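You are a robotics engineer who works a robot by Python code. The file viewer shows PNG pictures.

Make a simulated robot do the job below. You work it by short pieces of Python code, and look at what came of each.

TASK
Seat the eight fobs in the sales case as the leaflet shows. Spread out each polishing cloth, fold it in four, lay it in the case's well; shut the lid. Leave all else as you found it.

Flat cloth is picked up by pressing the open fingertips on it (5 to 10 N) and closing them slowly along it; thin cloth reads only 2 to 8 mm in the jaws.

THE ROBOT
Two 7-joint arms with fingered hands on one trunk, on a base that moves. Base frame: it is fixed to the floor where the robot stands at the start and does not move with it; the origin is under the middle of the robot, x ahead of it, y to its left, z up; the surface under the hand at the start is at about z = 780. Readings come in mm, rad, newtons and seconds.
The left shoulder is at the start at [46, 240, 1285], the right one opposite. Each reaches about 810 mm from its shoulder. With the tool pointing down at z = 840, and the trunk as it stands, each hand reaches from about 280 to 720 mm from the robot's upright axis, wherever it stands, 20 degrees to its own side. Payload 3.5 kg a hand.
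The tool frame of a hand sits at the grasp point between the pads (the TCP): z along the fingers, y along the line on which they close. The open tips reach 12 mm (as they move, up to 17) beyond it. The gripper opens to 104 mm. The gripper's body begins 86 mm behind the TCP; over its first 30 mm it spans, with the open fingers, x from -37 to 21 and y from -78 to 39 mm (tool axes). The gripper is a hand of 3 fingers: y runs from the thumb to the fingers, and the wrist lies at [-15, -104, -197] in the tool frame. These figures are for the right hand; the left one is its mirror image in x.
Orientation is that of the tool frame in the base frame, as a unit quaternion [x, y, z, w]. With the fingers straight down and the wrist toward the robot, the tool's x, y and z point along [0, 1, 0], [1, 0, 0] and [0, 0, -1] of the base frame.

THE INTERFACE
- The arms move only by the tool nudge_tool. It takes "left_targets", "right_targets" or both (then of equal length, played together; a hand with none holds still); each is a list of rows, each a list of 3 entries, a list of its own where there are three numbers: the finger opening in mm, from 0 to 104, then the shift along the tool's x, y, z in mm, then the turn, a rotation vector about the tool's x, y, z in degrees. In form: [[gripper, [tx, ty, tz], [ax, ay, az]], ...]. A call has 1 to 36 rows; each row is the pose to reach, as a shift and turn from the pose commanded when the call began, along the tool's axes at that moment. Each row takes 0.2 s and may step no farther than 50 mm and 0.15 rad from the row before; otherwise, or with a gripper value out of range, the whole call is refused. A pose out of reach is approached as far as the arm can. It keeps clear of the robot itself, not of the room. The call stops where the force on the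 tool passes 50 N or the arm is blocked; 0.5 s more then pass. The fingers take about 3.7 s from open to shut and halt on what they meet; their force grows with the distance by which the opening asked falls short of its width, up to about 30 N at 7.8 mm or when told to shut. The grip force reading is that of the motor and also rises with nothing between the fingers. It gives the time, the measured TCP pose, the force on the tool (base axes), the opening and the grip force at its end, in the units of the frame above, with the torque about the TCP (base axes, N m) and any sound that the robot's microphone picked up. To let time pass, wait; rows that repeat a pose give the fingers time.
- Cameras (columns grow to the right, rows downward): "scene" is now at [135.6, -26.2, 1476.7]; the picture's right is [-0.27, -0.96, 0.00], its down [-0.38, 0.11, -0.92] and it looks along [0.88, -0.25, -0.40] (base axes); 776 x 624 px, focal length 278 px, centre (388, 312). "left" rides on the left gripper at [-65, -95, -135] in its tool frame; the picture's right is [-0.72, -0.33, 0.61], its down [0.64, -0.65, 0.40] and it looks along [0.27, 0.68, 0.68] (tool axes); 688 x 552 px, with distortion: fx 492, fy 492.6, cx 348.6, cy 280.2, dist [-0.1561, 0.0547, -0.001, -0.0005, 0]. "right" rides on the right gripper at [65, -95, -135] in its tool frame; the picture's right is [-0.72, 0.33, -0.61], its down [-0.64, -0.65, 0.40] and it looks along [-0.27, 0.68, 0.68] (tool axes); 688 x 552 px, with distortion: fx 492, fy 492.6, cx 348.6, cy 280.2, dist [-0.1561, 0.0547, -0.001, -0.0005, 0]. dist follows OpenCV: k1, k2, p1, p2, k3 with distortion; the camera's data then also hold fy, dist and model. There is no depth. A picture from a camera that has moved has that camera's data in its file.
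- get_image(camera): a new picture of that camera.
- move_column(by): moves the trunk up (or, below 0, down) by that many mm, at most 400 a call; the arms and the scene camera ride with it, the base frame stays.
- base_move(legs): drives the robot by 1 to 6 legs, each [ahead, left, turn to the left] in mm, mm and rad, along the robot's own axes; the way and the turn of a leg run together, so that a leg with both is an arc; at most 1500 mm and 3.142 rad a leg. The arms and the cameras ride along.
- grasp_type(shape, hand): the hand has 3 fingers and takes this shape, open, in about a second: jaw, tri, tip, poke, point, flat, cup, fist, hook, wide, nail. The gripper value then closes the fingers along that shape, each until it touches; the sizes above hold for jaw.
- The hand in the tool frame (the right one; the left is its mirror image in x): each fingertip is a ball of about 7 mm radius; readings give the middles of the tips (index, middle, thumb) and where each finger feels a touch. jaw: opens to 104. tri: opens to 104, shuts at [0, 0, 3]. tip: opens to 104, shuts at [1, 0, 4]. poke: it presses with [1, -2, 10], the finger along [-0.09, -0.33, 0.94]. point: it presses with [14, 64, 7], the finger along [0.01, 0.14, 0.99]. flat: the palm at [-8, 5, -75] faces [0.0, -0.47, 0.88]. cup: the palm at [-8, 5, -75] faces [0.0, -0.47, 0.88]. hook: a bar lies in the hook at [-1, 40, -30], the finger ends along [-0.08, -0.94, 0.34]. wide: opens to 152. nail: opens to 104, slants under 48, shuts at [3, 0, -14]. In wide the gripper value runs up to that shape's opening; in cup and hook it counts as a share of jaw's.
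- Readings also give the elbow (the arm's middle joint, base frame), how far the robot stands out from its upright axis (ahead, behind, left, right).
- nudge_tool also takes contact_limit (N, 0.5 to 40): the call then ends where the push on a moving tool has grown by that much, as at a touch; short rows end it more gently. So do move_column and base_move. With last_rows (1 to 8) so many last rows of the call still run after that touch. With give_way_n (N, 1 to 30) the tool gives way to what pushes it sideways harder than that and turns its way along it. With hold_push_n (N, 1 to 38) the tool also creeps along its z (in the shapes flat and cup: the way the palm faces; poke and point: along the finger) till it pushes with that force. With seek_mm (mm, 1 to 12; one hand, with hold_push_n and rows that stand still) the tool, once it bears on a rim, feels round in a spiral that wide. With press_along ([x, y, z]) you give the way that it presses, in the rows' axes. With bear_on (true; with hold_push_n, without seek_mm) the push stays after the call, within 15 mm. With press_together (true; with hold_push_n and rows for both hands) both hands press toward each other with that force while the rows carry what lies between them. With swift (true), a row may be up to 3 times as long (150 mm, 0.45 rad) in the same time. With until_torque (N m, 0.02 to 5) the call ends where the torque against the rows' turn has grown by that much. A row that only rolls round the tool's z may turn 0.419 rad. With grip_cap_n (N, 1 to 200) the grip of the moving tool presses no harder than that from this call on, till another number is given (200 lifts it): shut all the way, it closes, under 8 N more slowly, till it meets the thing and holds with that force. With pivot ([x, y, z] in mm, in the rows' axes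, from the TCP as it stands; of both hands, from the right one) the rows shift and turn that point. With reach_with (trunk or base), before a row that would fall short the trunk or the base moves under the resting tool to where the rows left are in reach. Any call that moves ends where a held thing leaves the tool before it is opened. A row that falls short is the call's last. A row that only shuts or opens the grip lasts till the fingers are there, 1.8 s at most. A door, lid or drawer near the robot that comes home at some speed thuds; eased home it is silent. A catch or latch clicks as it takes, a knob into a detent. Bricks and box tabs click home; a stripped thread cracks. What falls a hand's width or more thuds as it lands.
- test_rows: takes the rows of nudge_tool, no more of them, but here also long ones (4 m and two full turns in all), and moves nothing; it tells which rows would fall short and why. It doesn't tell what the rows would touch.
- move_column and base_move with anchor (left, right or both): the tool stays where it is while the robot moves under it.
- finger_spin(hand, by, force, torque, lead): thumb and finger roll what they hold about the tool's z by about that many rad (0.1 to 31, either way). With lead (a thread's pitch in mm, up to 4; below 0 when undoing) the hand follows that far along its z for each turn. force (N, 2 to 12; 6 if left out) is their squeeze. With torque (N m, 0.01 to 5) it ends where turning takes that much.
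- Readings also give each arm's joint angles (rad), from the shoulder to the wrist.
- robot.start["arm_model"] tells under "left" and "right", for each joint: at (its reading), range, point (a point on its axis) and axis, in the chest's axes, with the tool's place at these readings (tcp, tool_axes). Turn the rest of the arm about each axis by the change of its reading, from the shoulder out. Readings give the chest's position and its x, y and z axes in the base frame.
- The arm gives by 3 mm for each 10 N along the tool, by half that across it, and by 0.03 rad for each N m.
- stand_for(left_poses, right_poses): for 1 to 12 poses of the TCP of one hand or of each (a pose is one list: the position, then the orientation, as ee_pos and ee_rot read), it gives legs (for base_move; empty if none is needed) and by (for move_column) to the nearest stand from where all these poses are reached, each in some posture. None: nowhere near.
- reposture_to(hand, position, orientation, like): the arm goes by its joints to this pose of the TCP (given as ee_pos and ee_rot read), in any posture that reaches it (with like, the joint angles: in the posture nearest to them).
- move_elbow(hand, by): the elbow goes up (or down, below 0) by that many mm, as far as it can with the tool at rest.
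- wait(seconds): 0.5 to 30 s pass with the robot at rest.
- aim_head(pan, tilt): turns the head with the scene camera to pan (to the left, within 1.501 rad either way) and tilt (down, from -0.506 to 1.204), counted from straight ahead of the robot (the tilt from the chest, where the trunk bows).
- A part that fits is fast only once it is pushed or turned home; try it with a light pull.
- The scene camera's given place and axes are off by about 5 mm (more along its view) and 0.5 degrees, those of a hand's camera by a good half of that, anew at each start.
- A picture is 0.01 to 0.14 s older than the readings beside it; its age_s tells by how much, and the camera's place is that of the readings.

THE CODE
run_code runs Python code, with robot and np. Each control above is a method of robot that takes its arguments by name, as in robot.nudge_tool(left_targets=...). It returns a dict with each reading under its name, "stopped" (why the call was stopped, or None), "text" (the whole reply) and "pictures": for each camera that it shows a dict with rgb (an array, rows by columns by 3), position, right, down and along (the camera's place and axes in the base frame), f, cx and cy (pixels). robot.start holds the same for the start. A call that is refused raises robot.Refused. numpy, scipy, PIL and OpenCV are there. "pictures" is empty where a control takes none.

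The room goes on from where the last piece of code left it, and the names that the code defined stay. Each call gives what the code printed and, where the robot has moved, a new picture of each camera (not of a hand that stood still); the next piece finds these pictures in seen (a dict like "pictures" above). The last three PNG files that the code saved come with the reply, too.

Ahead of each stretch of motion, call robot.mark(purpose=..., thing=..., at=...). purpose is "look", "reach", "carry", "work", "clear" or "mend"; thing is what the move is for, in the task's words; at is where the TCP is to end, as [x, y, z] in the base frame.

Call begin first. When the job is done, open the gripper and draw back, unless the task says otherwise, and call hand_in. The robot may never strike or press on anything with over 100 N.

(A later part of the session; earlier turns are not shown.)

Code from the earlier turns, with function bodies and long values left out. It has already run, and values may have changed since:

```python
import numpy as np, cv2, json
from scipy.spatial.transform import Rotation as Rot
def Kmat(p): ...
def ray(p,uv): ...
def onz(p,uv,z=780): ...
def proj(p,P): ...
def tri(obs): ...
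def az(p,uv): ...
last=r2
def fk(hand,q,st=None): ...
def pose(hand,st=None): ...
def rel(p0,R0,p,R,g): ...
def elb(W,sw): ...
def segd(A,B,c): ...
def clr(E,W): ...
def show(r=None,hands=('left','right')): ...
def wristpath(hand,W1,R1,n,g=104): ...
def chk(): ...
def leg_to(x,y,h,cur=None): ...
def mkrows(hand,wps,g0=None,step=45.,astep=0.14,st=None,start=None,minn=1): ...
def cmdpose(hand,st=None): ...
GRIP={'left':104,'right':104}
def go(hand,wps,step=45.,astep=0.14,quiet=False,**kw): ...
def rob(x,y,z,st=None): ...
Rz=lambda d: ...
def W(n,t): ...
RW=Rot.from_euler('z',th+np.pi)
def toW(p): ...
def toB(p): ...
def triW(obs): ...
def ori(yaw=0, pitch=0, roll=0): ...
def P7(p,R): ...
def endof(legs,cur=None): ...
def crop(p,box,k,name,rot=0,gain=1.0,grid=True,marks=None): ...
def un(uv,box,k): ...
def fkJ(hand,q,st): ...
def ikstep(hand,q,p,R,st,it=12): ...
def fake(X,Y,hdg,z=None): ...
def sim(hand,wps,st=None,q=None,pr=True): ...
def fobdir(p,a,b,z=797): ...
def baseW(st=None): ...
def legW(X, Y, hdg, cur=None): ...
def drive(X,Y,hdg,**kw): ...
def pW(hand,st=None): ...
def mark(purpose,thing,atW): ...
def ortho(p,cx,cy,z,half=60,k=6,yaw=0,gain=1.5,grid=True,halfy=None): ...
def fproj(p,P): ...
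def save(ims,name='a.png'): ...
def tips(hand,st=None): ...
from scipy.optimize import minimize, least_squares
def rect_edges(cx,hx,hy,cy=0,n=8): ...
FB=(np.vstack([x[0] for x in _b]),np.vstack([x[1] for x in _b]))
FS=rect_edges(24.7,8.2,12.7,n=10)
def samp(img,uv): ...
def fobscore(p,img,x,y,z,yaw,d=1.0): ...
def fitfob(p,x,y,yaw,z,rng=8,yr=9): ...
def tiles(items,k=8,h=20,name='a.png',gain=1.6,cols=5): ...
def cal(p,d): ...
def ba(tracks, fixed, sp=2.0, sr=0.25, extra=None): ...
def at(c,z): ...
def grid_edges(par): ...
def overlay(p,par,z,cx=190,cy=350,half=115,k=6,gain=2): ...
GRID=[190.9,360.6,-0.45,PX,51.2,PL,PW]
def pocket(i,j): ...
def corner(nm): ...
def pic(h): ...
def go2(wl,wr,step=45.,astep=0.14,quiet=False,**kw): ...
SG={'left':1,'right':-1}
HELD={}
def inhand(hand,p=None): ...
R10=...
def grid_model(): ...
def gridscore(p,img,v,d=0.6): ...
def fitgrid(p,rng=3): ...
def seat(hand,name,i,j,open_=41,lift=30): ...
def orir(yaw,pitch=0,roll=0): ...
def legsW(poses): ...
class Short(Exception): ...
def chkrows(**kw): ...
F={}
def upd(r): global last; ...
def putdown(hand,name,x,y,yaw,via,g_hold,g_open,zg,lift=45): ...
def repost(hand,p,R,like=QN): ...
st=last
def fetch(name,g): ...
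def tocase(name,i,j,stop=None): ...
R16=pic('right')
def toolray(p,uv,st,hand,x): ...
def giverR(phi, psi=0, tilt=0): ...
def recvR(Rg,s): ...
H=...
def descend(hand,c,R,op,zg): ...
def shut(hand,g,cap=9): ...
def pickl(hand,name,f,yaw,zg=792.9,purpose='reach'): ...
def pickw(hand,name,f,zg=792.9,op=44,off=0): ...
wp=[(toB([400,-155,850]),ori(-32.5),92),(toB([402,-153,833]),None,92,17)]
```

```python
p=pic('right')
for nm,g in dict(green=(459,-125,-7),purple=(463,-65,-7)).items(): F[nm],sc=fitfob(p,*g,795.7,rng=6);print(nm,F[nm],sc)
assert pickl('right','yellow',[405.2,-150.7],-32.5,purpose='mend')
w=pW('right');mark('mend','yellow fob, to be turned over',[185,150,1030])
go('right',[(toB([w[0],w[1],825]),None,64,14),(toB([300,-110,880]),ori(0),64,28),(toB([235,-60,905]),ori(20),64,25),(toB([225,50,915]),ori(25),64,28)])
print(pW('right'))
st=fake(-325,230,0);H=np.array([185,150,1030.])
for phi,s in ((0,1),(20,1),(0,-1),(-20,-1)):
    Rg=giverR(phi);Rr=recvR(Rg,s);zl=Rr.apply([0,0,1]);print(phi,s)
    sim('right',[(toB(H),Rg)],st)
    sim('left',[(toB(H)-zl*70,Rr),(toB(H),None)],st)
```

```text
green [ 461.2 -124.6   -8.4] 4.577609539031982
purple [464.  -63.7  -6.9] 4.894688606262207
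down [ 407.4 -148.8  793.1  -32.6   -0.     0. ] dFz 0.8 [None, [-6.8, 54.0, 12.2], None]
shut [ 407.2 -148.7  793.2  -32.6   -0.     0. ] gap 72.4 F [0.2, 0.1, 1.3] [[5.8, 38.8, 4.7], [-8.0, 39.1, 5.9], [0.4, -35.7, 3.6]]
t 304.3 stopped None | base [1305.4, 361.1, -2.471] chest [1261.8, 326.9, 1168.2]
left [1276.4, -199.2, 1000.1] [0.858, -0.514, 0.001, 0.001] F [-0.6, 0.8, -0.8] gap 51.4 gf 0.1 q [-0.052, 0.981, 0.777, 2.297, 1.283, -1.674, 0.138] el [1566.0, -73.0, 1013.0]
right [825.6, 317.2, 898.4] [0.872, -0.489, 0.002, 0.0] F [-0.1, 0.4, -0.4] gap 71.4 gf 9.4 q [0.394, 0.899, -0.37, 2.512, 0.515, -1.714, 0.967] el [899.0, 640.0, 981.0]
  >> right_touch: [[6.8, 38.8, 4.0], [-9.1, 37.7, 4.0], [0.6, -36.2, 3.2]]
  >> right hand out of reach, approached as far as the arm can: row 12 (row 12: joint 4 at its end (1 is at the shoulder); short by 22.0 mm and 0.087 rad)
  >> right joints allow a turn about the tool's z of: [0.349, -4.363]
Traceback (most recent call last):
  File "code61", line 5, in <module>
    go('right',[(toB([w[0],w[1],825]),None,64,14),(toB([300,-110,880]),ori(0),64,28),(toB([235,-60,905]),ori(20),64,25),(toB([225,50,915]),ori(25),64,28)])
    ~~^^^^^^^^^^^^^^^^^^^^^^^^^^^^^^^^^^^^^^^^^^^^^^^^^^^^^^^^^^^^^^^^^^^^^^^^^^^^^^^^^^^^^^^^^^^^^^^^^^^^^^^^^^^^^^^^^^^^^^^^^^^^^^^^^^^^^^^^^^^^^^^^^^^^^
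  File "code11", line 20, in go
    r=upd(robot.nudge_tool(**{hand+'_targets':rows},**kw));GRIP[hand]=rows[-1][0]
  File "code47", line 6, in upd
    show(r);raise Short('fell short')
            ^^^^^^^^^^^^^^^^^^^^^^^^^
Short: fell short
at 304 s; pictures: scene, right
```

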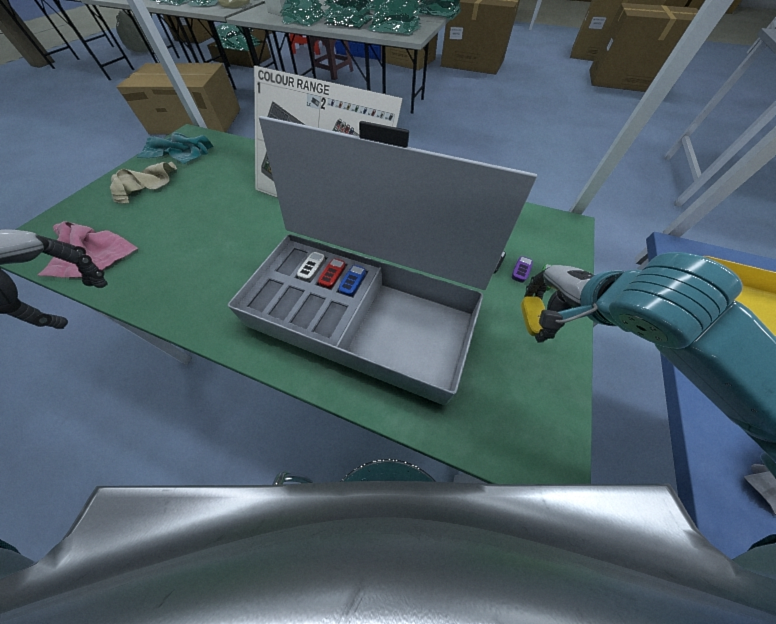

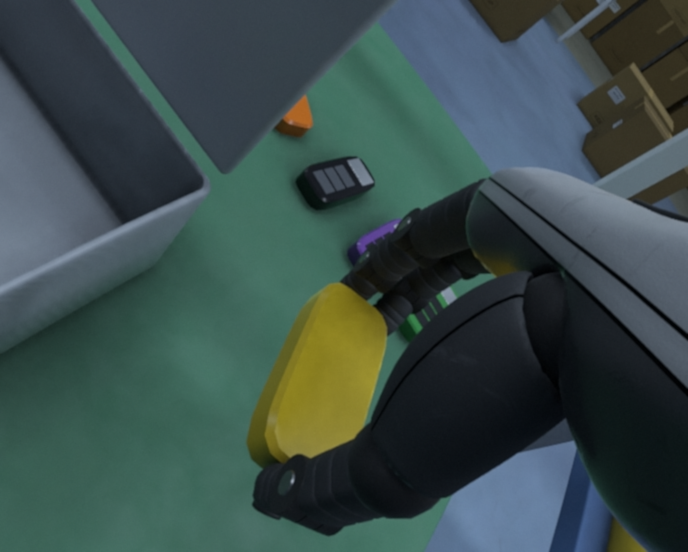

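```python
GRIP['right']=64
st=fake(-320,230,0);H=np.array([185,150,1030.])
for phi,s in ((0,1),(20,1),(0,-1),(-20,-1)):
    Rg=giverR(phi);Rr=recvR(Rg,s);zl=Rr.apply([0,0,1]);print(phi,s)
    sim('right',[(toB([185,100,930]),ori(10,0,25)),(toB(H),Rg)],st)
    sim('left',[(toB(H)-zl*70,Rr),(toB(H),None),(toB([141,386,900]),ori(-90))],st)
```

```text
0 1
  tcp [185. 100. 930.] q [0.7, 0.56, -0.43, 2.07, 0.83, -1.44, 0.72] E [ -87. -161.  953.] W [  99.  -14. 1102.] err 0 0.00
  tcp [ 185.  150. 1030.] q [0.34, 0.24, -0.05, 2.02, 1.33, -0.92, 0.78] E [-163.  -81.  881.] W [  81.  -47. 1015.] err 0 0.00
  tcp [ 185.  220. 1030.] q [0.64, -0.13, 0.0, 1.24, 2.09, -1.45, -1.48] E [-79. 432. 913.] W [200. 417. 926.] err 0 0.00
  tcp [ 185.  150. 1030.] q [0.67, -0.24, -0.06, 1.15, 2.03, -1.38, -1.58] E [-76. 396. 923.] W [200. 347. 926.] err 0 0.00
  tcp [141. 386. 900.] q [0.81, 0.53, -0.45, 1.81, 1.35, -1.7, -0.79] E [-61. 613. 969.] W [ 156.  490. 1097.] err 0 0.00
20 1
  tcp [185. 100. 930.] q [0.7, 0.56, -0.43, 2.07, 0.83, -1.44, 0.72] E [ -87. -161.  953.] W [  99.  -14. 1102.] err 0 0.00
  tcp [ 185.  150. 1030.] q [0.41, 0.24, -0.04, 2.07, 1.15, -1.16, 1.26] E [-143.  -83.  888.] W [  82.  -47. 1052.] err 0 0.00
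  tcp [ 185.  220. 1030.] q [0.51, -0.14, -0.01, 1.44, 2.01, -1.22, -1.11] E [-114.  429.  894.] W [163. 417. 927.] err 0 0.00
  tcp [ 185.  150. 1030.] q [0.52, -0.26, -0.09, 1.36, 1.94, -1.15, -1.21] E [-112.  391.  903.] W [163. 347. 927.] err 0 0.00
  tcp [141. 386. 900.] q [0.82, 0.54, -0.46, 1.81, 1.36, -1.68, -0.79] E [-60. 616. 971.] W [ 156.  490. 1097.] err 0 0.00
0 -1
  tcp [185. 100. 930.] q [0.7, 0.56, -0.43, 2.07, 0.83, -1.44, 0.72] E [ -87. -161.  953.] W [  99.  -14. 1102.] err 0 0.00
  tcp [ 185.  150. 1030.] q [0.34, 0.24, -0.05, 2.02, 1.33, -0.92, 0.78] E [-163.  -81.  881.] W [  81.  -47. 1015.] err 0 0.00
  tcp [ 185.  220. 1030.] q [0.98, 0.37, -0.57, 1.75, 1.45, -1.48, 2.51] E [-16. 564. 986.] W [ 170.  417. 1134.] err 0 0.00
  tcp [ 185.  150. 1030.] q [1.03, 0.21, -0.67, 1.67, 1.34, -1.42, 2.58] E [  0. 517. 990.] W [ 170.  347. 1134.] err 0 0.00
  tcp [141. 386. 900.] q [0.92, 0.68, -0.66, 1.81, 1.48, -1.52, -0.76] E [ -57.  646. 1002.] W [ 156.  490. 1097.] err 0 0.00
-20 -1
  tcp [185. 100. 930.] q [0.7, 0.56, -0.43, 2.07, 0.83, -1.44, 0.72] E [ -87. -161.  953.] W [  99.  -14. 1102.] err 0 0.00
  tcp [ 185.  150. 1030.] q [0.32, 0.22, -0.05, 1.9, 1.66, -0.81, 0.17] E [-167.  -75.  879.] W [ 92. -47. 980.] err 0 0.00
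  tcp [ 185.  220. 1030.] q [0.88, 0.4, -0.56, 1.9, 1.26, -1.33, 2.32] E [-37. 575. 968.] W [ 135.  417. 1123.] err 0 0.00
  tcp [ 185.  150. 1030.] q [0.94, 0.24, -0.67, 1.83, 1.12, -1.3, 2.41] E [-17. 525. 970.] W [ 135.  347. 1123.] err 0 0.00
  tcp [141. 386. 900.] q [0.94, 0.69, -0.69, 1.81, 1.5, -1.49, -0.76] E [ -56.  649. 1007.] W [ 156.  490. 1097.] err 0 0.00
at 304 s; pictures: none, as the robot has not moved
```

```python
drive(-320,230,0)
H=np.array([185,175,1055.]);Rg=giverR(20);Rr=recvR(Rg,1);zl=Rr.apply([0,0,1])
wr=[(toB([165,60,925]),ori(5,0,15),64,28),(toB(H),Rg,64,28)]
wl=[(toB([160,480,1040]),ori(-40,25,-25),52),(toB(H)-zl*70,Rr,52)]
print(chkrows(left_targets=mkrows('left',wl)),chkrows(right_targets=mkrows('right',wr)))
q,out=sim('left',wl);print('lowest wrist',min(o[0][5][2] for o in out))
go2(wl,wr,astep=0.12)
print(toW(last['left_elbow']),toW(last['right_elbow']))
```

```text
t 306.3 stopped None | base [1460.2, 193.8, -2.858] chest [1403.4, 174.4, 1168.2]
  >> right_touch: [[5.5, 38.6, 4.1], [-9.0, 37.3, 4.0], [0.0, -36.2, 3.2]]
base W [-322.4  223.8   -0.1]
['every row is in reach'] ['every row is in reach']
  tcp [ 160.  480. 1040.] q [0.57, 0.86, 0.06, 1.88, 1.77, -1.31, -0.22] E [-137.  697.  997.] W [  94.  662. 1152.] err 0 0.00
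  tcp [ 185.  245. 1055.] q [0.52, -0.03, -0.04, 1.53, 2.09, -1.15, -1.04] E [-110.  456.  892.] W [163. 442. 952.] err 0 0.00
lowest wrist 951.6703321983191
t 310.9 stopped None | base [1460.5, 193.4, -2.858] chest [1403.6, 174.4, 1168.7]
left [979.2, 31.1, 1054.9] [-0.219, 0.674, 0.705, 0.022] F [-2.2, 0.2, 0.0] gap 51.4 gf 0.1 q [0.532, 0.106, -0.194, 1.529, 2.271, -1.031, -1.133] el [1328.0, -125.0, 896.0]
right [958.5, 98.5, 1054.6] [0.484, -0.515, 0.631, 0.32] F [-0.2, 1.6, 2.0] gap 67.5 gf 9.3 q [0.482, 0.213, -0.117, 2.101, 1.056, -1.171, 1.374] el [1186.0, 425.0, 894.0]
  >> right_touch: [[5.1, 39.5, 4.4], [-8.4, 36.9, 3.1], [0.1, -36.1, 3.1]]
  >> left joints allow a turn about the tool's z of: [2.094, -0.873]
  >> right joints allow a turn about the tool's z of: [2.094, -3.665]
[-106.   492.7  896. ] [-124.1  -75.   894. ]
at 311 s; pictures: scene, right, left
```

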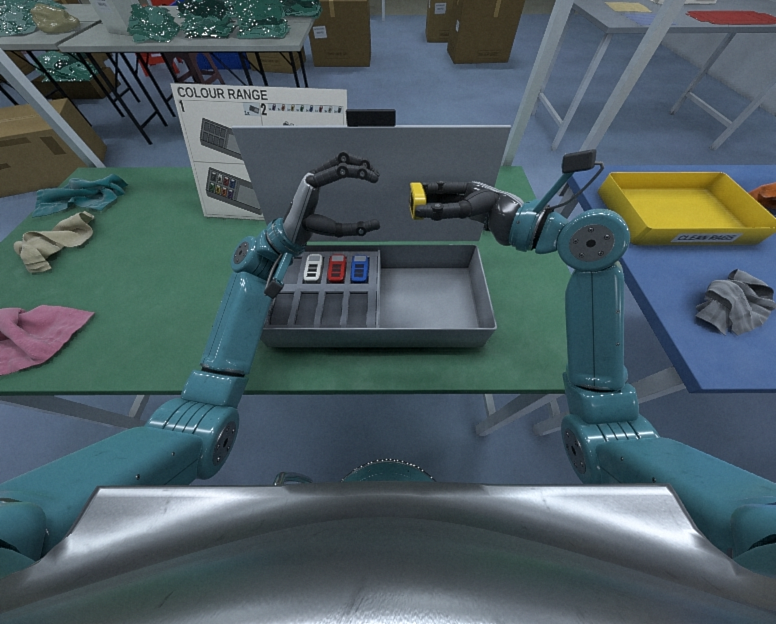

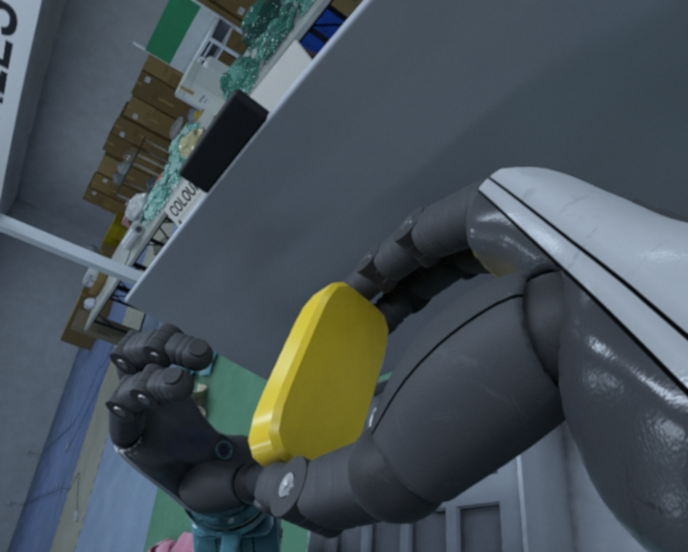

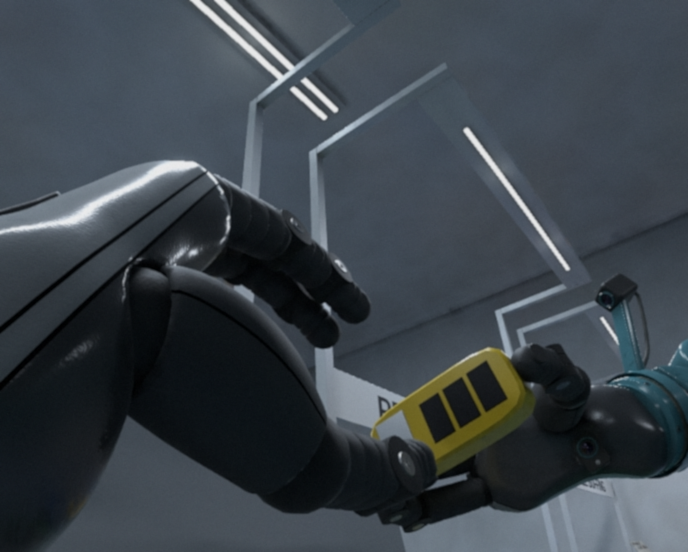

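```python
def fobpts(T,P): return T[1].apply(P)+T[0]
def outline(z,inset=0):
    q=np.array([(37.2,0),(37.2,9),(36,12.5),(33,15),(24,16.5),(12,17),(0,17)])
    a=np.vstack([q,q[-2::-1]*[-1,1]]);a=np.vstack([a,a[-2:0:-1]*[1,-1]]);a=a*[(37.2-inset)/37.2,(17-inset)/17]
    return np.c_[a+[0.5,0],np.full(len(a),z)]
def drawfob(p,T,box,k=6,gain=2):
    x0,y0,x1,y1=box;im=cv2.resize(np.clip(p['rgb']*float(gain),0,255).astype(np.uint8)[y0:y1,x0:x1],None,fx=k,fy=k,interpolation=cv2.INTER_CUBIC)
    def pl(P,c): cv2.polylines(im,[((fproj(p,fobpts(T,P))-[x0,y0]+.5)*k).astype(np.int32)],True,c,1)
    pl(outline(-2),(255,0,0));pl(outline(-13.7),(0,255,255));pl(outline(-15.7,2),(0,120,255))
    for c in (3,-10,-23): pl(np.array([(c+5.2,10,0),(c+5.2,-10,0),(c-5.2,-10,0),(c-5.2,10,0.)]),(0,255,0))
    return im
def score6(p,img,T,d=0.8):
    sc=0
    for (P,N),w in ((FB,1.0),(FS,0.3)):
        Q=np.vstack([P-N*d,P+N*d]);v=samp(img,fproj(p,fobpts(T,np.c_[Q,np.zeros(len(Q))])));n=len(P);sc+=w*np.linalg.norm((v[:n]-v[n:]).mean(0))
    return sc
def fit6(p,T0,prior=(5,5,2,8,8,8)):
    img=np.sqrt(cv2.GaussianBlur(p['rgb'].astype(np.float32),(0,0),0.7))
    mk=lambda v:(T0[0]+T0[1].apply(v[:3]),T0[1]*Rot.from_rotvec(np.radians(v[3:])))
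    c=sorted([(score6(p,img,mk(np.array([a,b,0,0,0,y])),1.3),a,b,y) for a in range(-8,9,2) for b in range(-8,9,2) for y in range(-15,16,5)],reverse=True)
    best=None
    for c0 in c[:3]:
        x=np.array([c0[1],c0[2],0,0,0,c0[3]],float)
        for d in (1.0,0.5):
            r=minimize(lambda v:-score6(p,img,mk(v),d)+0.02*np.sum((v/prior)**2),x,method='Nelder-Mead',options=dict(maxfev=900,xatol=0.05,fatol=1e-4,initial_simplex=np.vstack([x,x+np.eye(6)*[1,1,1,4,4,2]])));x=r.x
        if best is None or r.fun<best.fun: best=r
    return mk(best.x),best.x,-best.fun
def nominalT(s=1):
    p,R=pose('right');x,y,z=R.as_matrix().T;fx=s*y;fz=z
    return (p+R.apply([-2.5,0.5,15.7-HELD['right']]),Rot.from_matrix(np.array([fx,np.cross(fz,fx),fz]).T))
LH=pic('left');RH=pic('right')
T0=nominalT();T,v,sc=fit6(LH,T0);print(v,sc)
save([drawfob(LH,T,(360,320,560,520),4),drawfob(RH,T,(220,270,420,470),4)])
```

```text
[-0.1 -1.4  0.7  2.8 -2.7 -2.9] 5.756881503439023
at 311 s; pictures: a.png
```

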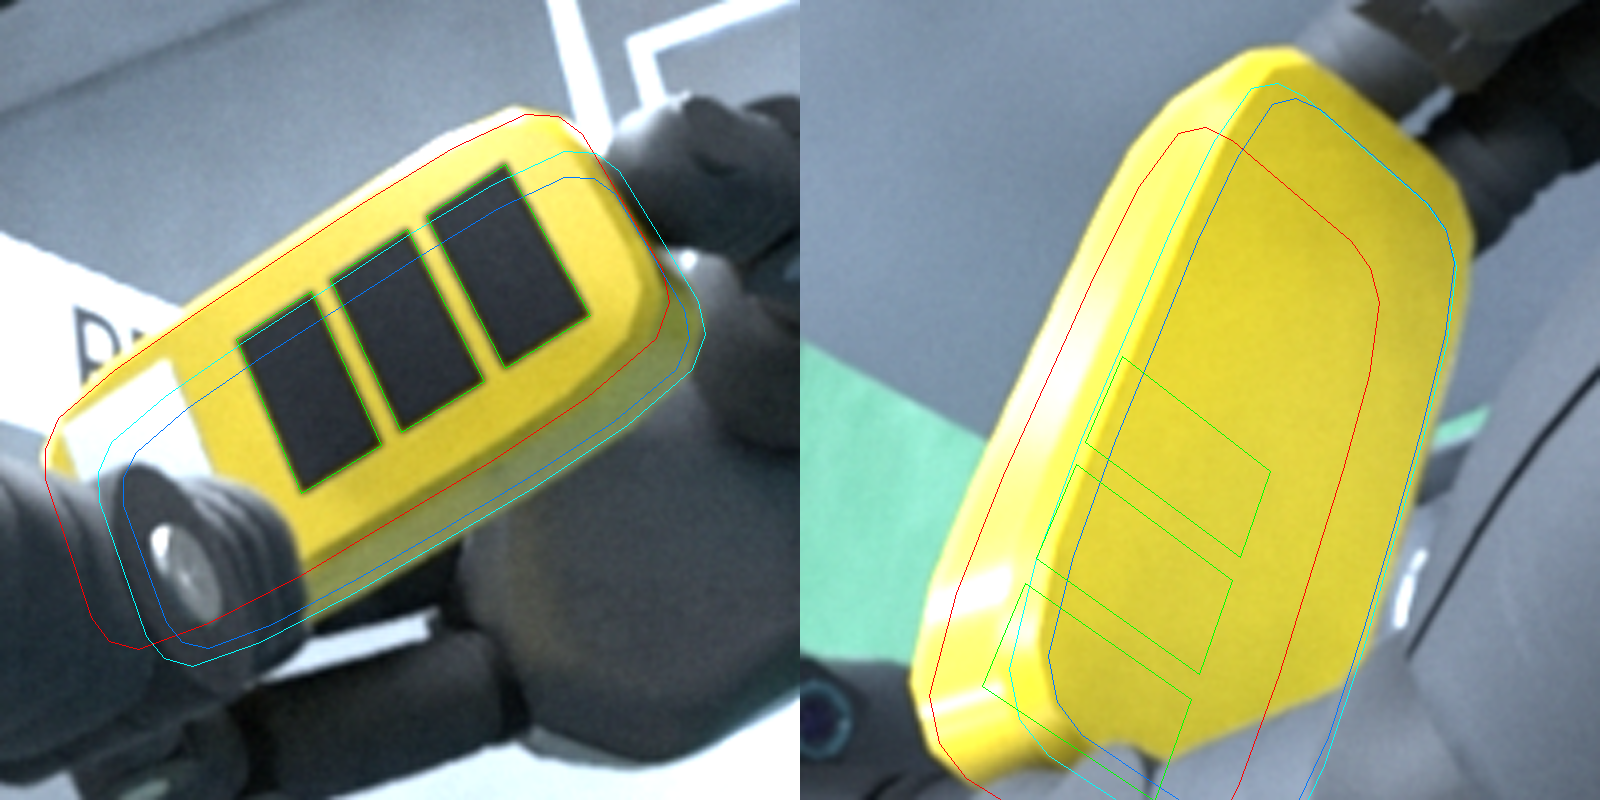

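```python
def leftgrip(T,back=0,depth=3.0):
    x,y,z=T[1].as_matrix().T;R=Rot.from_matrix(np.array([x,np.cross(-z,x),-z]).T)
    return T[0]+R.apply([-1.5,0.3,depth-back]),R
Tm=(T[0],T0[1]*Rot.from_rotvec(np.radians([v[3]*.4,v[4]*.4,v[5]])))
p,R=leftgrip(Tm,back=24)
go('left',[(p,R,52,16)],quiet=True)
LH2=pic('left');T2,v2,sc=fit6(LH2,T0);print(v2,sc)
def fit6m(ps,T0,x):
    imgs=[np.sqrt(cv2.GaussianBlur(p['rgb'].astype(np.float32),(0,0),0.7)) for p in ps]
    mk=lambda v:(T0[0]+T0[1].apply(v[:3]),T0[1]*Rot.from_rotvec(np.radians(v[3:])))
    for d in (1.0,0.5,0.5):
        r=minimize(lambda v:-sum(score6(p,i,mk(v),d) for p,i in zip(ps,imgs))+0.02*np.sum((v/[5,5,4,8,8,8])**2),x,method='Nelder-Mead',options=dict(maxfev=900,xatol=0.05,fatol=1e-4,initial_simplex=np.vstack([x,x+np.eye(6)*[1,1,1,4,4,2]])));x=r.x
    return mk(x),x,-r.fun
T3,v3,sc=fit6m([LH,LH2],T0,v2);print(v3,sc)
X,e=tri([(LH,fproj(LH,fobpts(T,[-10,0,0]))[0]),(LH2,fproj(LH2,fobpts(T2,[-10,0,0]))[0])]);print(T0[1].inv().apply(X-T0[0]),e)
save([drawfob(LH2,T3,(330,280,530,480),4),drawfob(RH,T0,(220,270,420,470),4)])
```

```text
[-0.3 -1.3  1.4  2.1 -2.4 -2.8] 5.910635342045406
[-0.5 -0.8  2.1  2.7 -1.8 -3.1] 11.605788637496047
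[-11.    0.5   3.2] [0.0, 0.0]
at 312 s; pictures: scene, left, a.png
```

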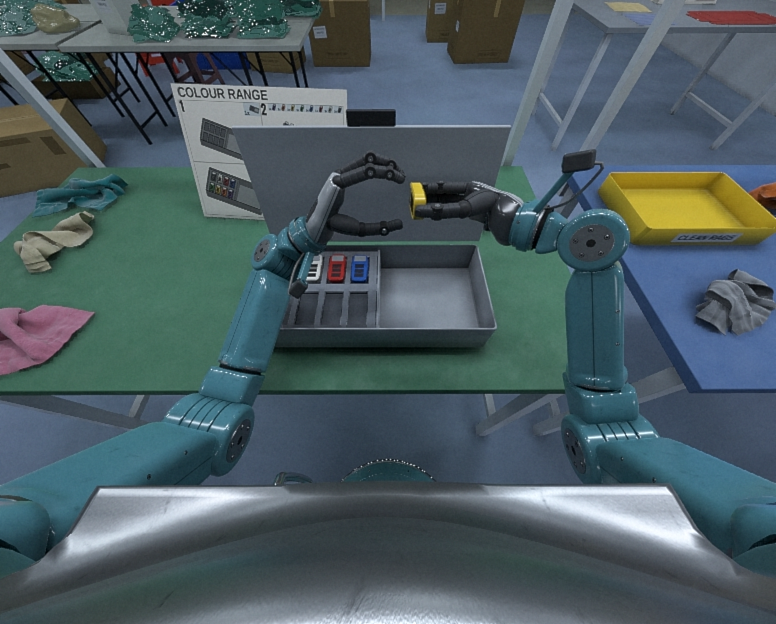

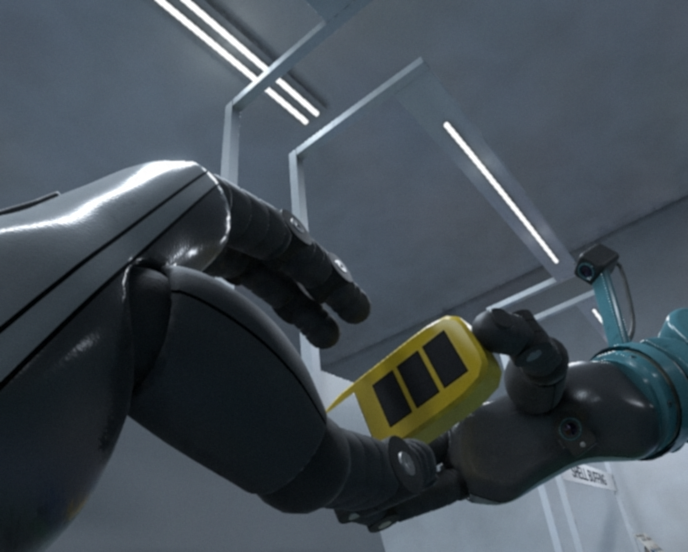

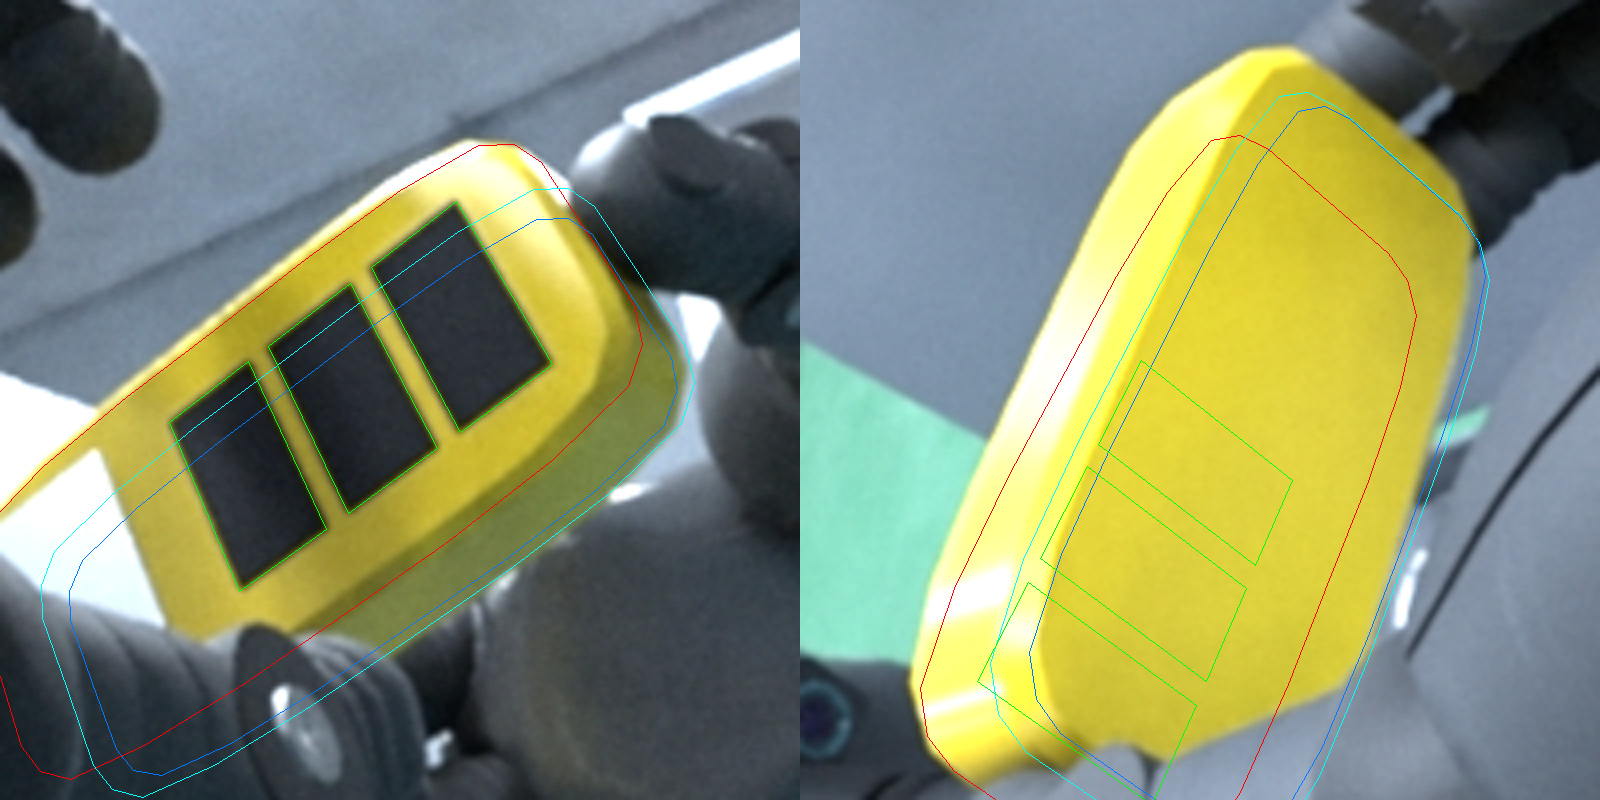

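```python
vv=np.array([-0.2,-1.3,1.0,1.5,-1.5,-3.0])
Tm=(T0[0]+T0[1].apply(vv[:3]),T0[1]*Rot.from_rotvec(np.radians(vv[3:])))
p,R=leftgrip(Tm,depth=3.5)
go('left',[(p,R,52,9),(p,R,52),(p,R,24),(p,R,24)],grip_cap_n=9)
print(last['right_wrist_force'],last['right_finger_gap'],last['left_fingertips'])
LH3=pic('left');Tn,vn,sc=fit6(LH3,Tm);print(vn,sc)
pl,Rl=pose('left');print('fob top centre in left tool',Rl.inv().apply(Tn[0]-pl))
```

```text
t 314.1 stopped None | base [1460.5, 193.3, -2.858] chest [1403.6, 174.3, 1168.4]
left [963.0, 89.0, 1054.8] [-0.208, 0.687, 0.696, -0.001] F [-1.6, -0.4, -0.2] gap 31.8 gf 9.2 q [0.576, 0.044, -0.318, 1.492, 2.253, -0.946, -1.253] el [1311.0, -107.0, 900.0]
  >> left_mean force: [-1.42, -0.38, -0.34]
  >> left_touch: [[-5.3, 18.2, 3.7], [11.0, 18.2, 3.4], [-0.3, -16.2, 3.4]]
  >> right_mean force: [-0.34, 1.6, 2.04]
  >> right_touch: [[4.9, 38.7, 3.6], [-8.5, 37.4, 3.7], [-0.3, -35.9, 2.9]]
  >> left joints allow a turn about the tool's z of: [2.094, -4.189]
[-0.2, 1.6, 1.9] 67.5 [[-5.7, 23.6, 4.0], [10.9, 22.9, 3.1], [0.2, -22.9, 3.0]]
[-0.1  0.2  0.6  0.7  0.1 -0.4] 5.369722134162381
fob top centre in left tool [ 1.8 -1.2 -4.3]
at 314 s; pictures: scene, left
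```

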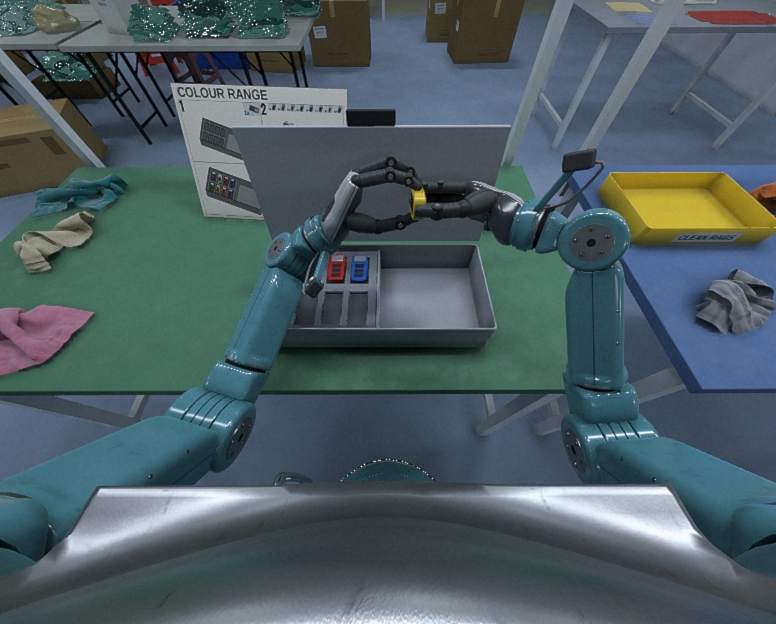

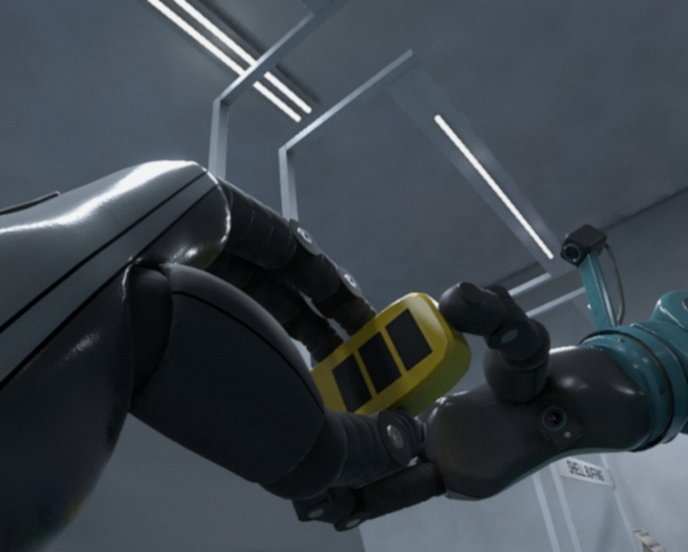

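```python
def passrelease():
    p,R=pose('right');z=R.apply([0,0,1])
    go('right',[(p,R,92),(p,R,92),(p-z*30,R,92,15)],quiet=True)
    print(last['left_finger_gap'],last.get('left_touch'))
    assert 28<last['left_finger_gap']<38
def inhand6(hand):
    p,R=pose(hand);x,y,z=R.as_matrix().T;fx=x*SG[hand]
    T0=(p+R.apply([1.5*SG[hand],-0.3,-2.8]),Rot.from_matrix(np.array([fx,np.cross(-z,fx),-z]).T))
    T,v,sc=fit6(pic(hand),T0,prior=(5,1,2,8,8,8));print('in hand',v,round(sc,1));return v
mark('clear','yellow fob (right hand)',[185,140,1055])
passrelease();v=inhand6('left');HELD['left']=2.8+v[2]
pk=pocket(0,1);mark('carry','yellow fob',[pk[0],pk[1],856])
wl=[(toB([165,280,1010]),ori(-80,40),24,25),(toB([pk[0]-1.5,pk[1],910]),ori(-90.5),24,25),(toB([pk[0]-1.5,pk[1],868]),None,24,15)]
wr=[(toB([170,-20,1000]),ori(20,0,40),47),(toB([150,-110,930]),ori(60),47)]
q,out=sim('left',wl);print('lowest wrist',min(o[0][5][2] for o in out),'elbow',min(o[0][3][2] for o in out));sim('right',wr)
print(chkrows(left_targets=mkrows('left',wl,astep=.12)),chkrows(right_targets=mkrows('right',wr,astep=.12)))
go2(wl,wr,astep=0.12)
v=inhand6('left')
```

```text
31.5 [[-5.6, 18.8, 3.7], [11.1, 18.4, 3.7], [-0.1, -17.2, 3.1]]
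in hand [ 0.5  0.8  1.1  0.4 -0.4 -0.2] 5.2
  tcp [ 165.  280. 1010.] q [0.83, 0.64, -0.55, 1.86, 1.8, -0.97, -0.76] E [-66. 634. 983.] W [ 144.  486. 1094.] err 0 0.00
  tcp [138. 384. 910.] q [1.03, 0.78, -0.81, 1.82, 1.59, -1.41, -0.75] E [ -52.  662. 1032.] W [ 154.  488. 1107.] err 0 0.00
  tcp [138. 384. 868.] q [0.96, 0.77, -0.84, 1.79, 1.54, -1.34, -0.82] E [ -61.  660. 1017.] W [ 154.  488. 1065.] err 0 0.00
lowest wrist 971.9895156457351 elbow 903.8237737803216
  tcp [ 170.  -20. 1000.] q [0.67, 0.72, -0.02, 1.82, 1.48, -1.54, 0.33] E [-109. -214.  982.] W [ 119. -186. 1141.] err 0 0.00
  tcp [ 150. -110.  930.] q [0.6, 0.88, -0.07, 1.8, 1.44, -1.6, -0.67] E [-137. -246. 1003.] W [ 111. -208. 1127.] err 0 0.00
['every row is in reach'] ['every row is in reach']
t 320.6 stopped None | base [1460.5, 193.3, -2.858] chest [1403.4, 174.2, 1168.1]
left [1064.4, -89.4, 868.1] [-0.14, 0.99, -0.001, 0.002] F [-0.8, 0.4, -0.5] gap 31.5 gf 9.0 q [0.977, 0.784, -0.871, 1.792, 1.552, -1.325, -0.803] el [1332.0, -301.0, 1022.0]
right [913.4, 381.3, 930.5] [0.993, -0.119, 0.0, -0.002] F [1.2, -0.2, -0.2] gap 46.9 gf 0.1 q [0.606, 0.89, -0.082, 1.801, 1.443, -1.597, -0.665] el [1150.0, 594.0, 1005.0]
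  >> left_touch: [[-5.1, 18.3, 4.9], [10.9, 18.1, 4.4], [0.5, -16.7, 3.2]]
  >> left joints allow a turn about the tool's z of: [2.618, -1.92]
  >> right joints allow a turn about the tool's z of: [3.142, -2.618]
in hand [ 0.2  0.7  0.2  0.5 -0.3 -0.3] 6.1
at 321 s; pictures: scene, right, left
```

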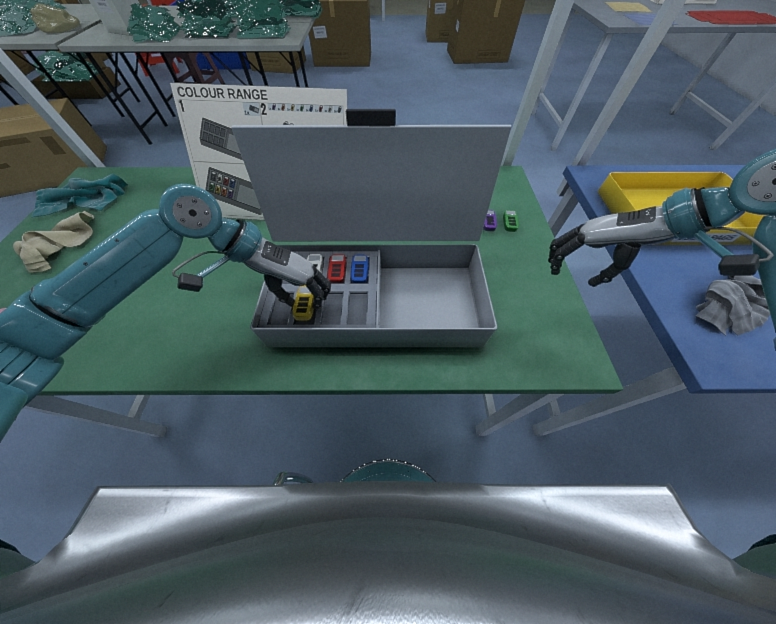

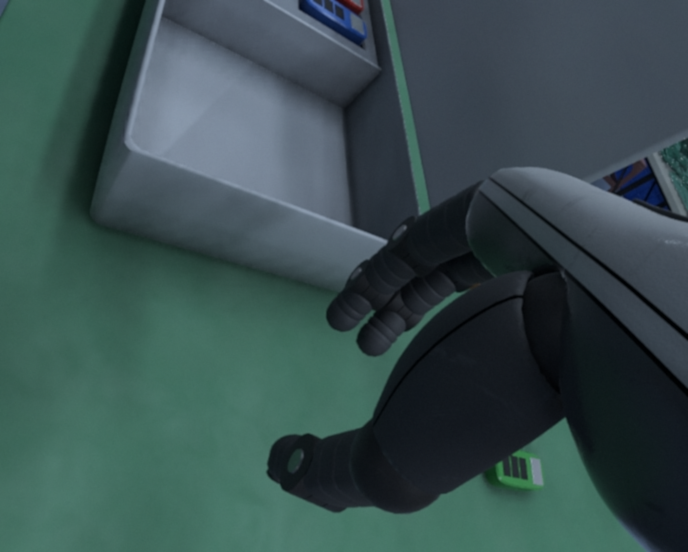

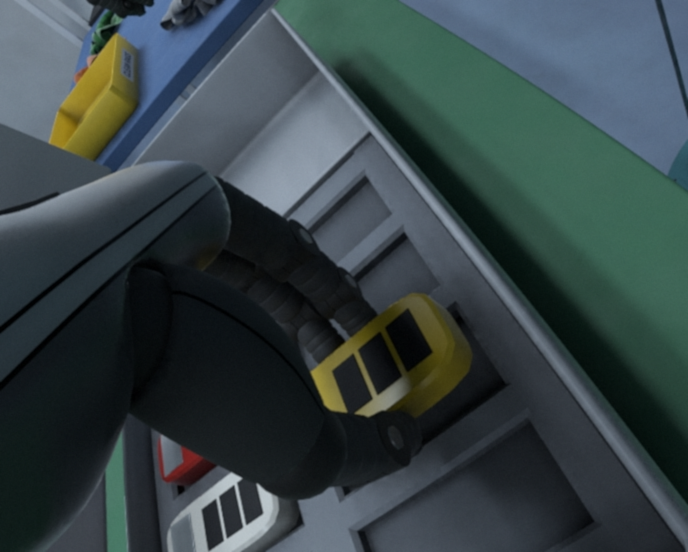

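```python
HELD['left']=2.0
def fitgrid(p,rng=4):
    img=np.log(cv2.GaussianBlur(p['rgb'].astype(np.float32).mean(2),(0,0),0.7)+8)
    c=[(gridscore(p,img,[GRID[0]+a,GRID[1]+b,GRID[2],843]),a,b) for a in np.arange(-rng,rng+.1,.8) for b in np.arange(-rng,rng+.1,.8)]
    c.sort(reverse=True);best=None
    for c0 in c[:4]:
        x0=np.array([GRID[0]+c0[1],GRID[1]+c0[2],GRID[2],843])
        r=minimize(lambda v:-gridscore(p,img,v)+0.8*(v[3]-843)**2+5*(v[2]+0.45)**2,x0,method='Nelder-Mead',options=dict(xatol=0.03,fatol=1e-3,initial_simplex=np.vstack([x0,x0+np.eye(4)*[.6,.6,.3,1]])))
        if best is None or r.fun<best.fun: best=r
    return best.x,-best.fun
p=pic('left');g,sc=fitgrid(p);print(g,sc,GRID);inhand('left',p)
save(overlay(p,[g[0],g[1],g[2]]+GRID[3:],g[3],cx=170,cy=370,half=105))
```

```text
[190.6 360.4  -0.3 843.3] 37.527534481962626 [np.float64(189.7610162098485), np.float64(357.9535392518181), -0.45, 100.0, 51.2, 80.5, 40.8]
fob in hand [139.1 384.9  -0.3] 5.0 tcp [137.  384.5 868.1 -90.2  -0.1  -0.2]
at 321 s; pictures: a.png
```

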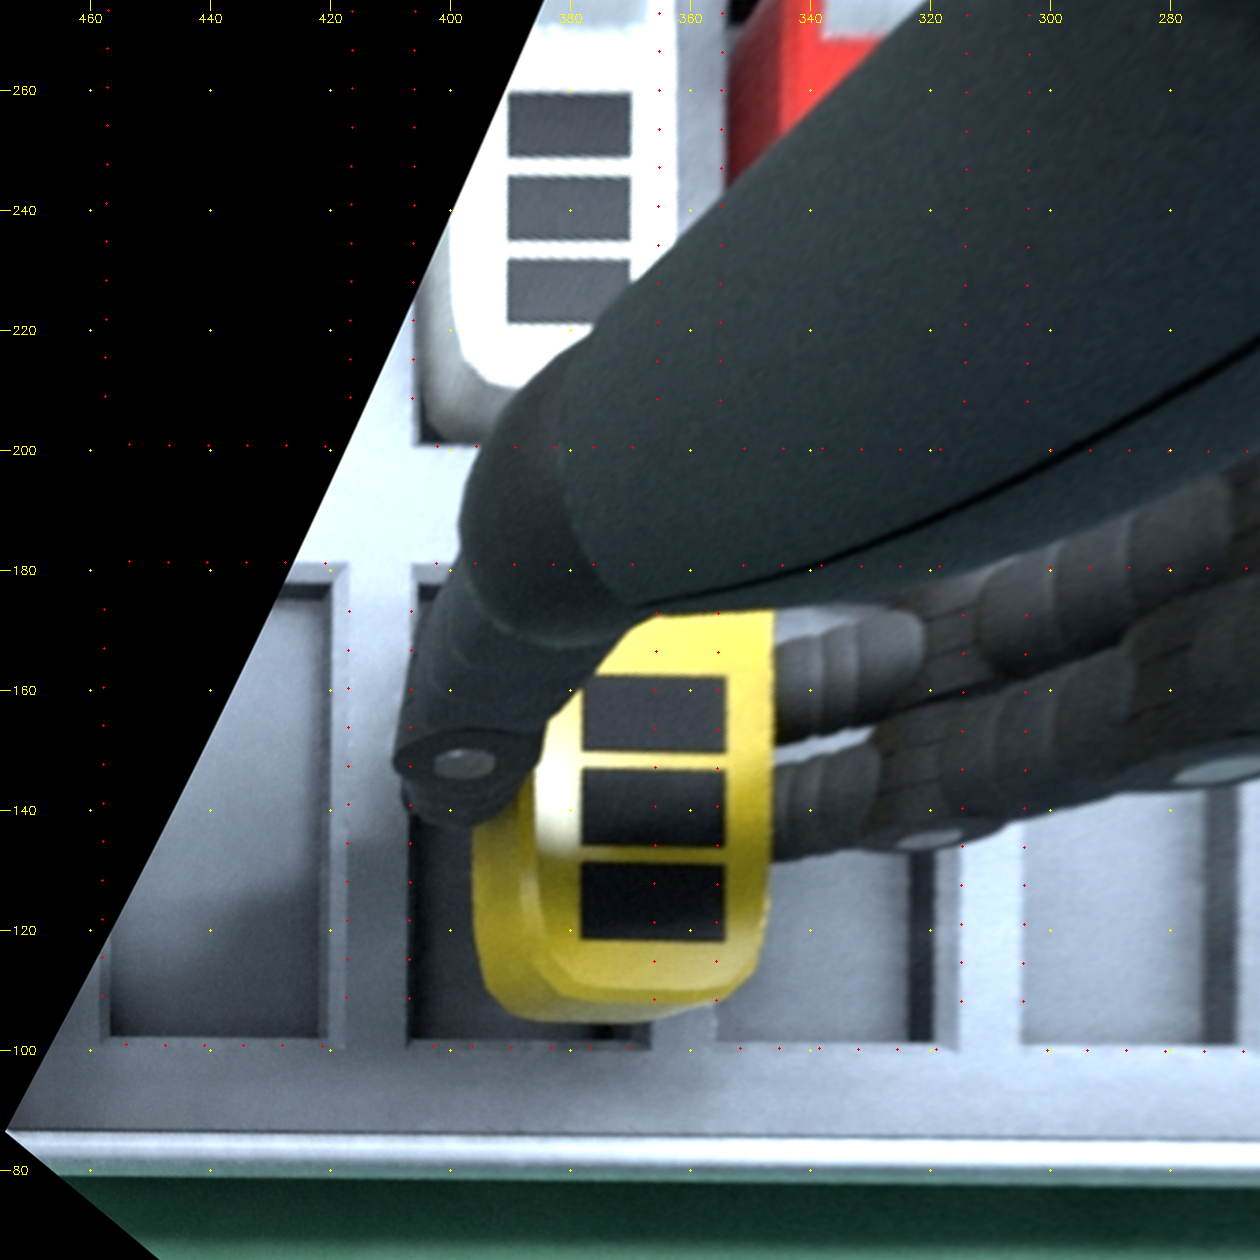

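```python
def seat(hand,name,i,j,open_=40,lift=30,zmax=856.6):
    p=pic(hand);g,sc=fitgrid(p);print('grid',g.round(2).tolist(),round(sc,1))
    assert sc>15 and abs(g[3]-843)<2.5
    GRID[0],GRID[1]=g[0],g[1];pk=pocket(i,j)
    f,w=inhand(hand,p);da=GRID[2]-f[2]
    off=Rz(da).apply([f[0]-w[0],f[1]-w[1],0]);t=pk-off[:2]-[0.4,0];R=ori(w[3]+da)
    print('correction',(t-w[:2]).round(2).tolist(),round(da,2));assert np.abs(t-w[:2]).max()<7
    mark('carry',name+' fob',[t[0],t[1],855])
    go(hand,[(toB([t[0],t[1],864]),R,24,6),(toB([t[0],t[1],861]),R,24,3),(toB([t[0],t[1],852]),R,24,1.5)],contact_limit=3,quiet=True)
    w=pW(hand);print('touch at',w,last['stopped'] is not None,last.get(hand+'_touch'))
    if w[2]>zmax: print('TOO HIGH');return False
    mark('clear',name+' fob',[t[0],t[1],855+lift]);q,_=pose(hand)
    go(hand,[(q+[0,0,0.7],R,open_),(q+[0,0,2.5],R,open_),(q+[0,0,lift],R,open_,15)],quiet=True)
    print('seated',fitfob(pic(hand),pk[0],pk[1],0,853,rng=4,yr=0),pk);return True
if seat('left','yellow',0,1):
    Lyel=pic('left')
    go('left',[(toB([135,420,935]),ori(-80),52),(rob(375,420,1000),orir(-10),52)],quiet=True)
    mark('reach','green fob',[461,-124.6,793])
    drive(-215,25,22);print(pW('right'))
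    g=F['green']
    go('right',[(toB([g[0]-25,g[1]-10,880]),ori(g[2]+90),44),(toB([g[0]-3,g[1]-3,836]),None,44,28)],quiet=True)
    p=pic('right');vg,sc=fitfob(p,*g,795.7,rng=6,yr=4.5);print(vg,sc,fitfob(p,*F['purple'],795.7,rng=6,yr=0),last['right_fingertips'])
```

```text
grid [190.78, 360.31, -0.43, 843.4] 37.4
fob in hand [139.1 384.9  -0.3] 5.0 tcp [137.  384.5 868.1 -90.2  -0.1  -0.2]
correction [1.49, 1.38] -0.19
touch at [138.3 385.3 854.8 -90.2  -0.1  -0.2] True [[-5.2, 16.8, 4.4], [10.9, 16.8, 3.5], [0.0, -17.8, 3.3]]
seated (array([139.7, 387.1,  -0.6]), np.float64(4.735616207122803)) [141.  386.3]
t 328.8 stopped None | base [1299.4, 352.1, -2.47] chest [1255.3, 316.1, 1167.9]
base W [-212.5   26.8   22.2]
[ 348.5 -105.7  930.3   82.2   -0.1    0.1]
[ 460.4 -124.3   -7.9] 3.363051414489746 (array([462.6, -62.9,  -4.5]), np.float64(2.667428970336914)) [[6.5, 28.5, 4.0], [-10.7, 28.9, 4.5], [0.0, -30.5, 3.2]]
at 330 s; pictures: scene, right, left
```

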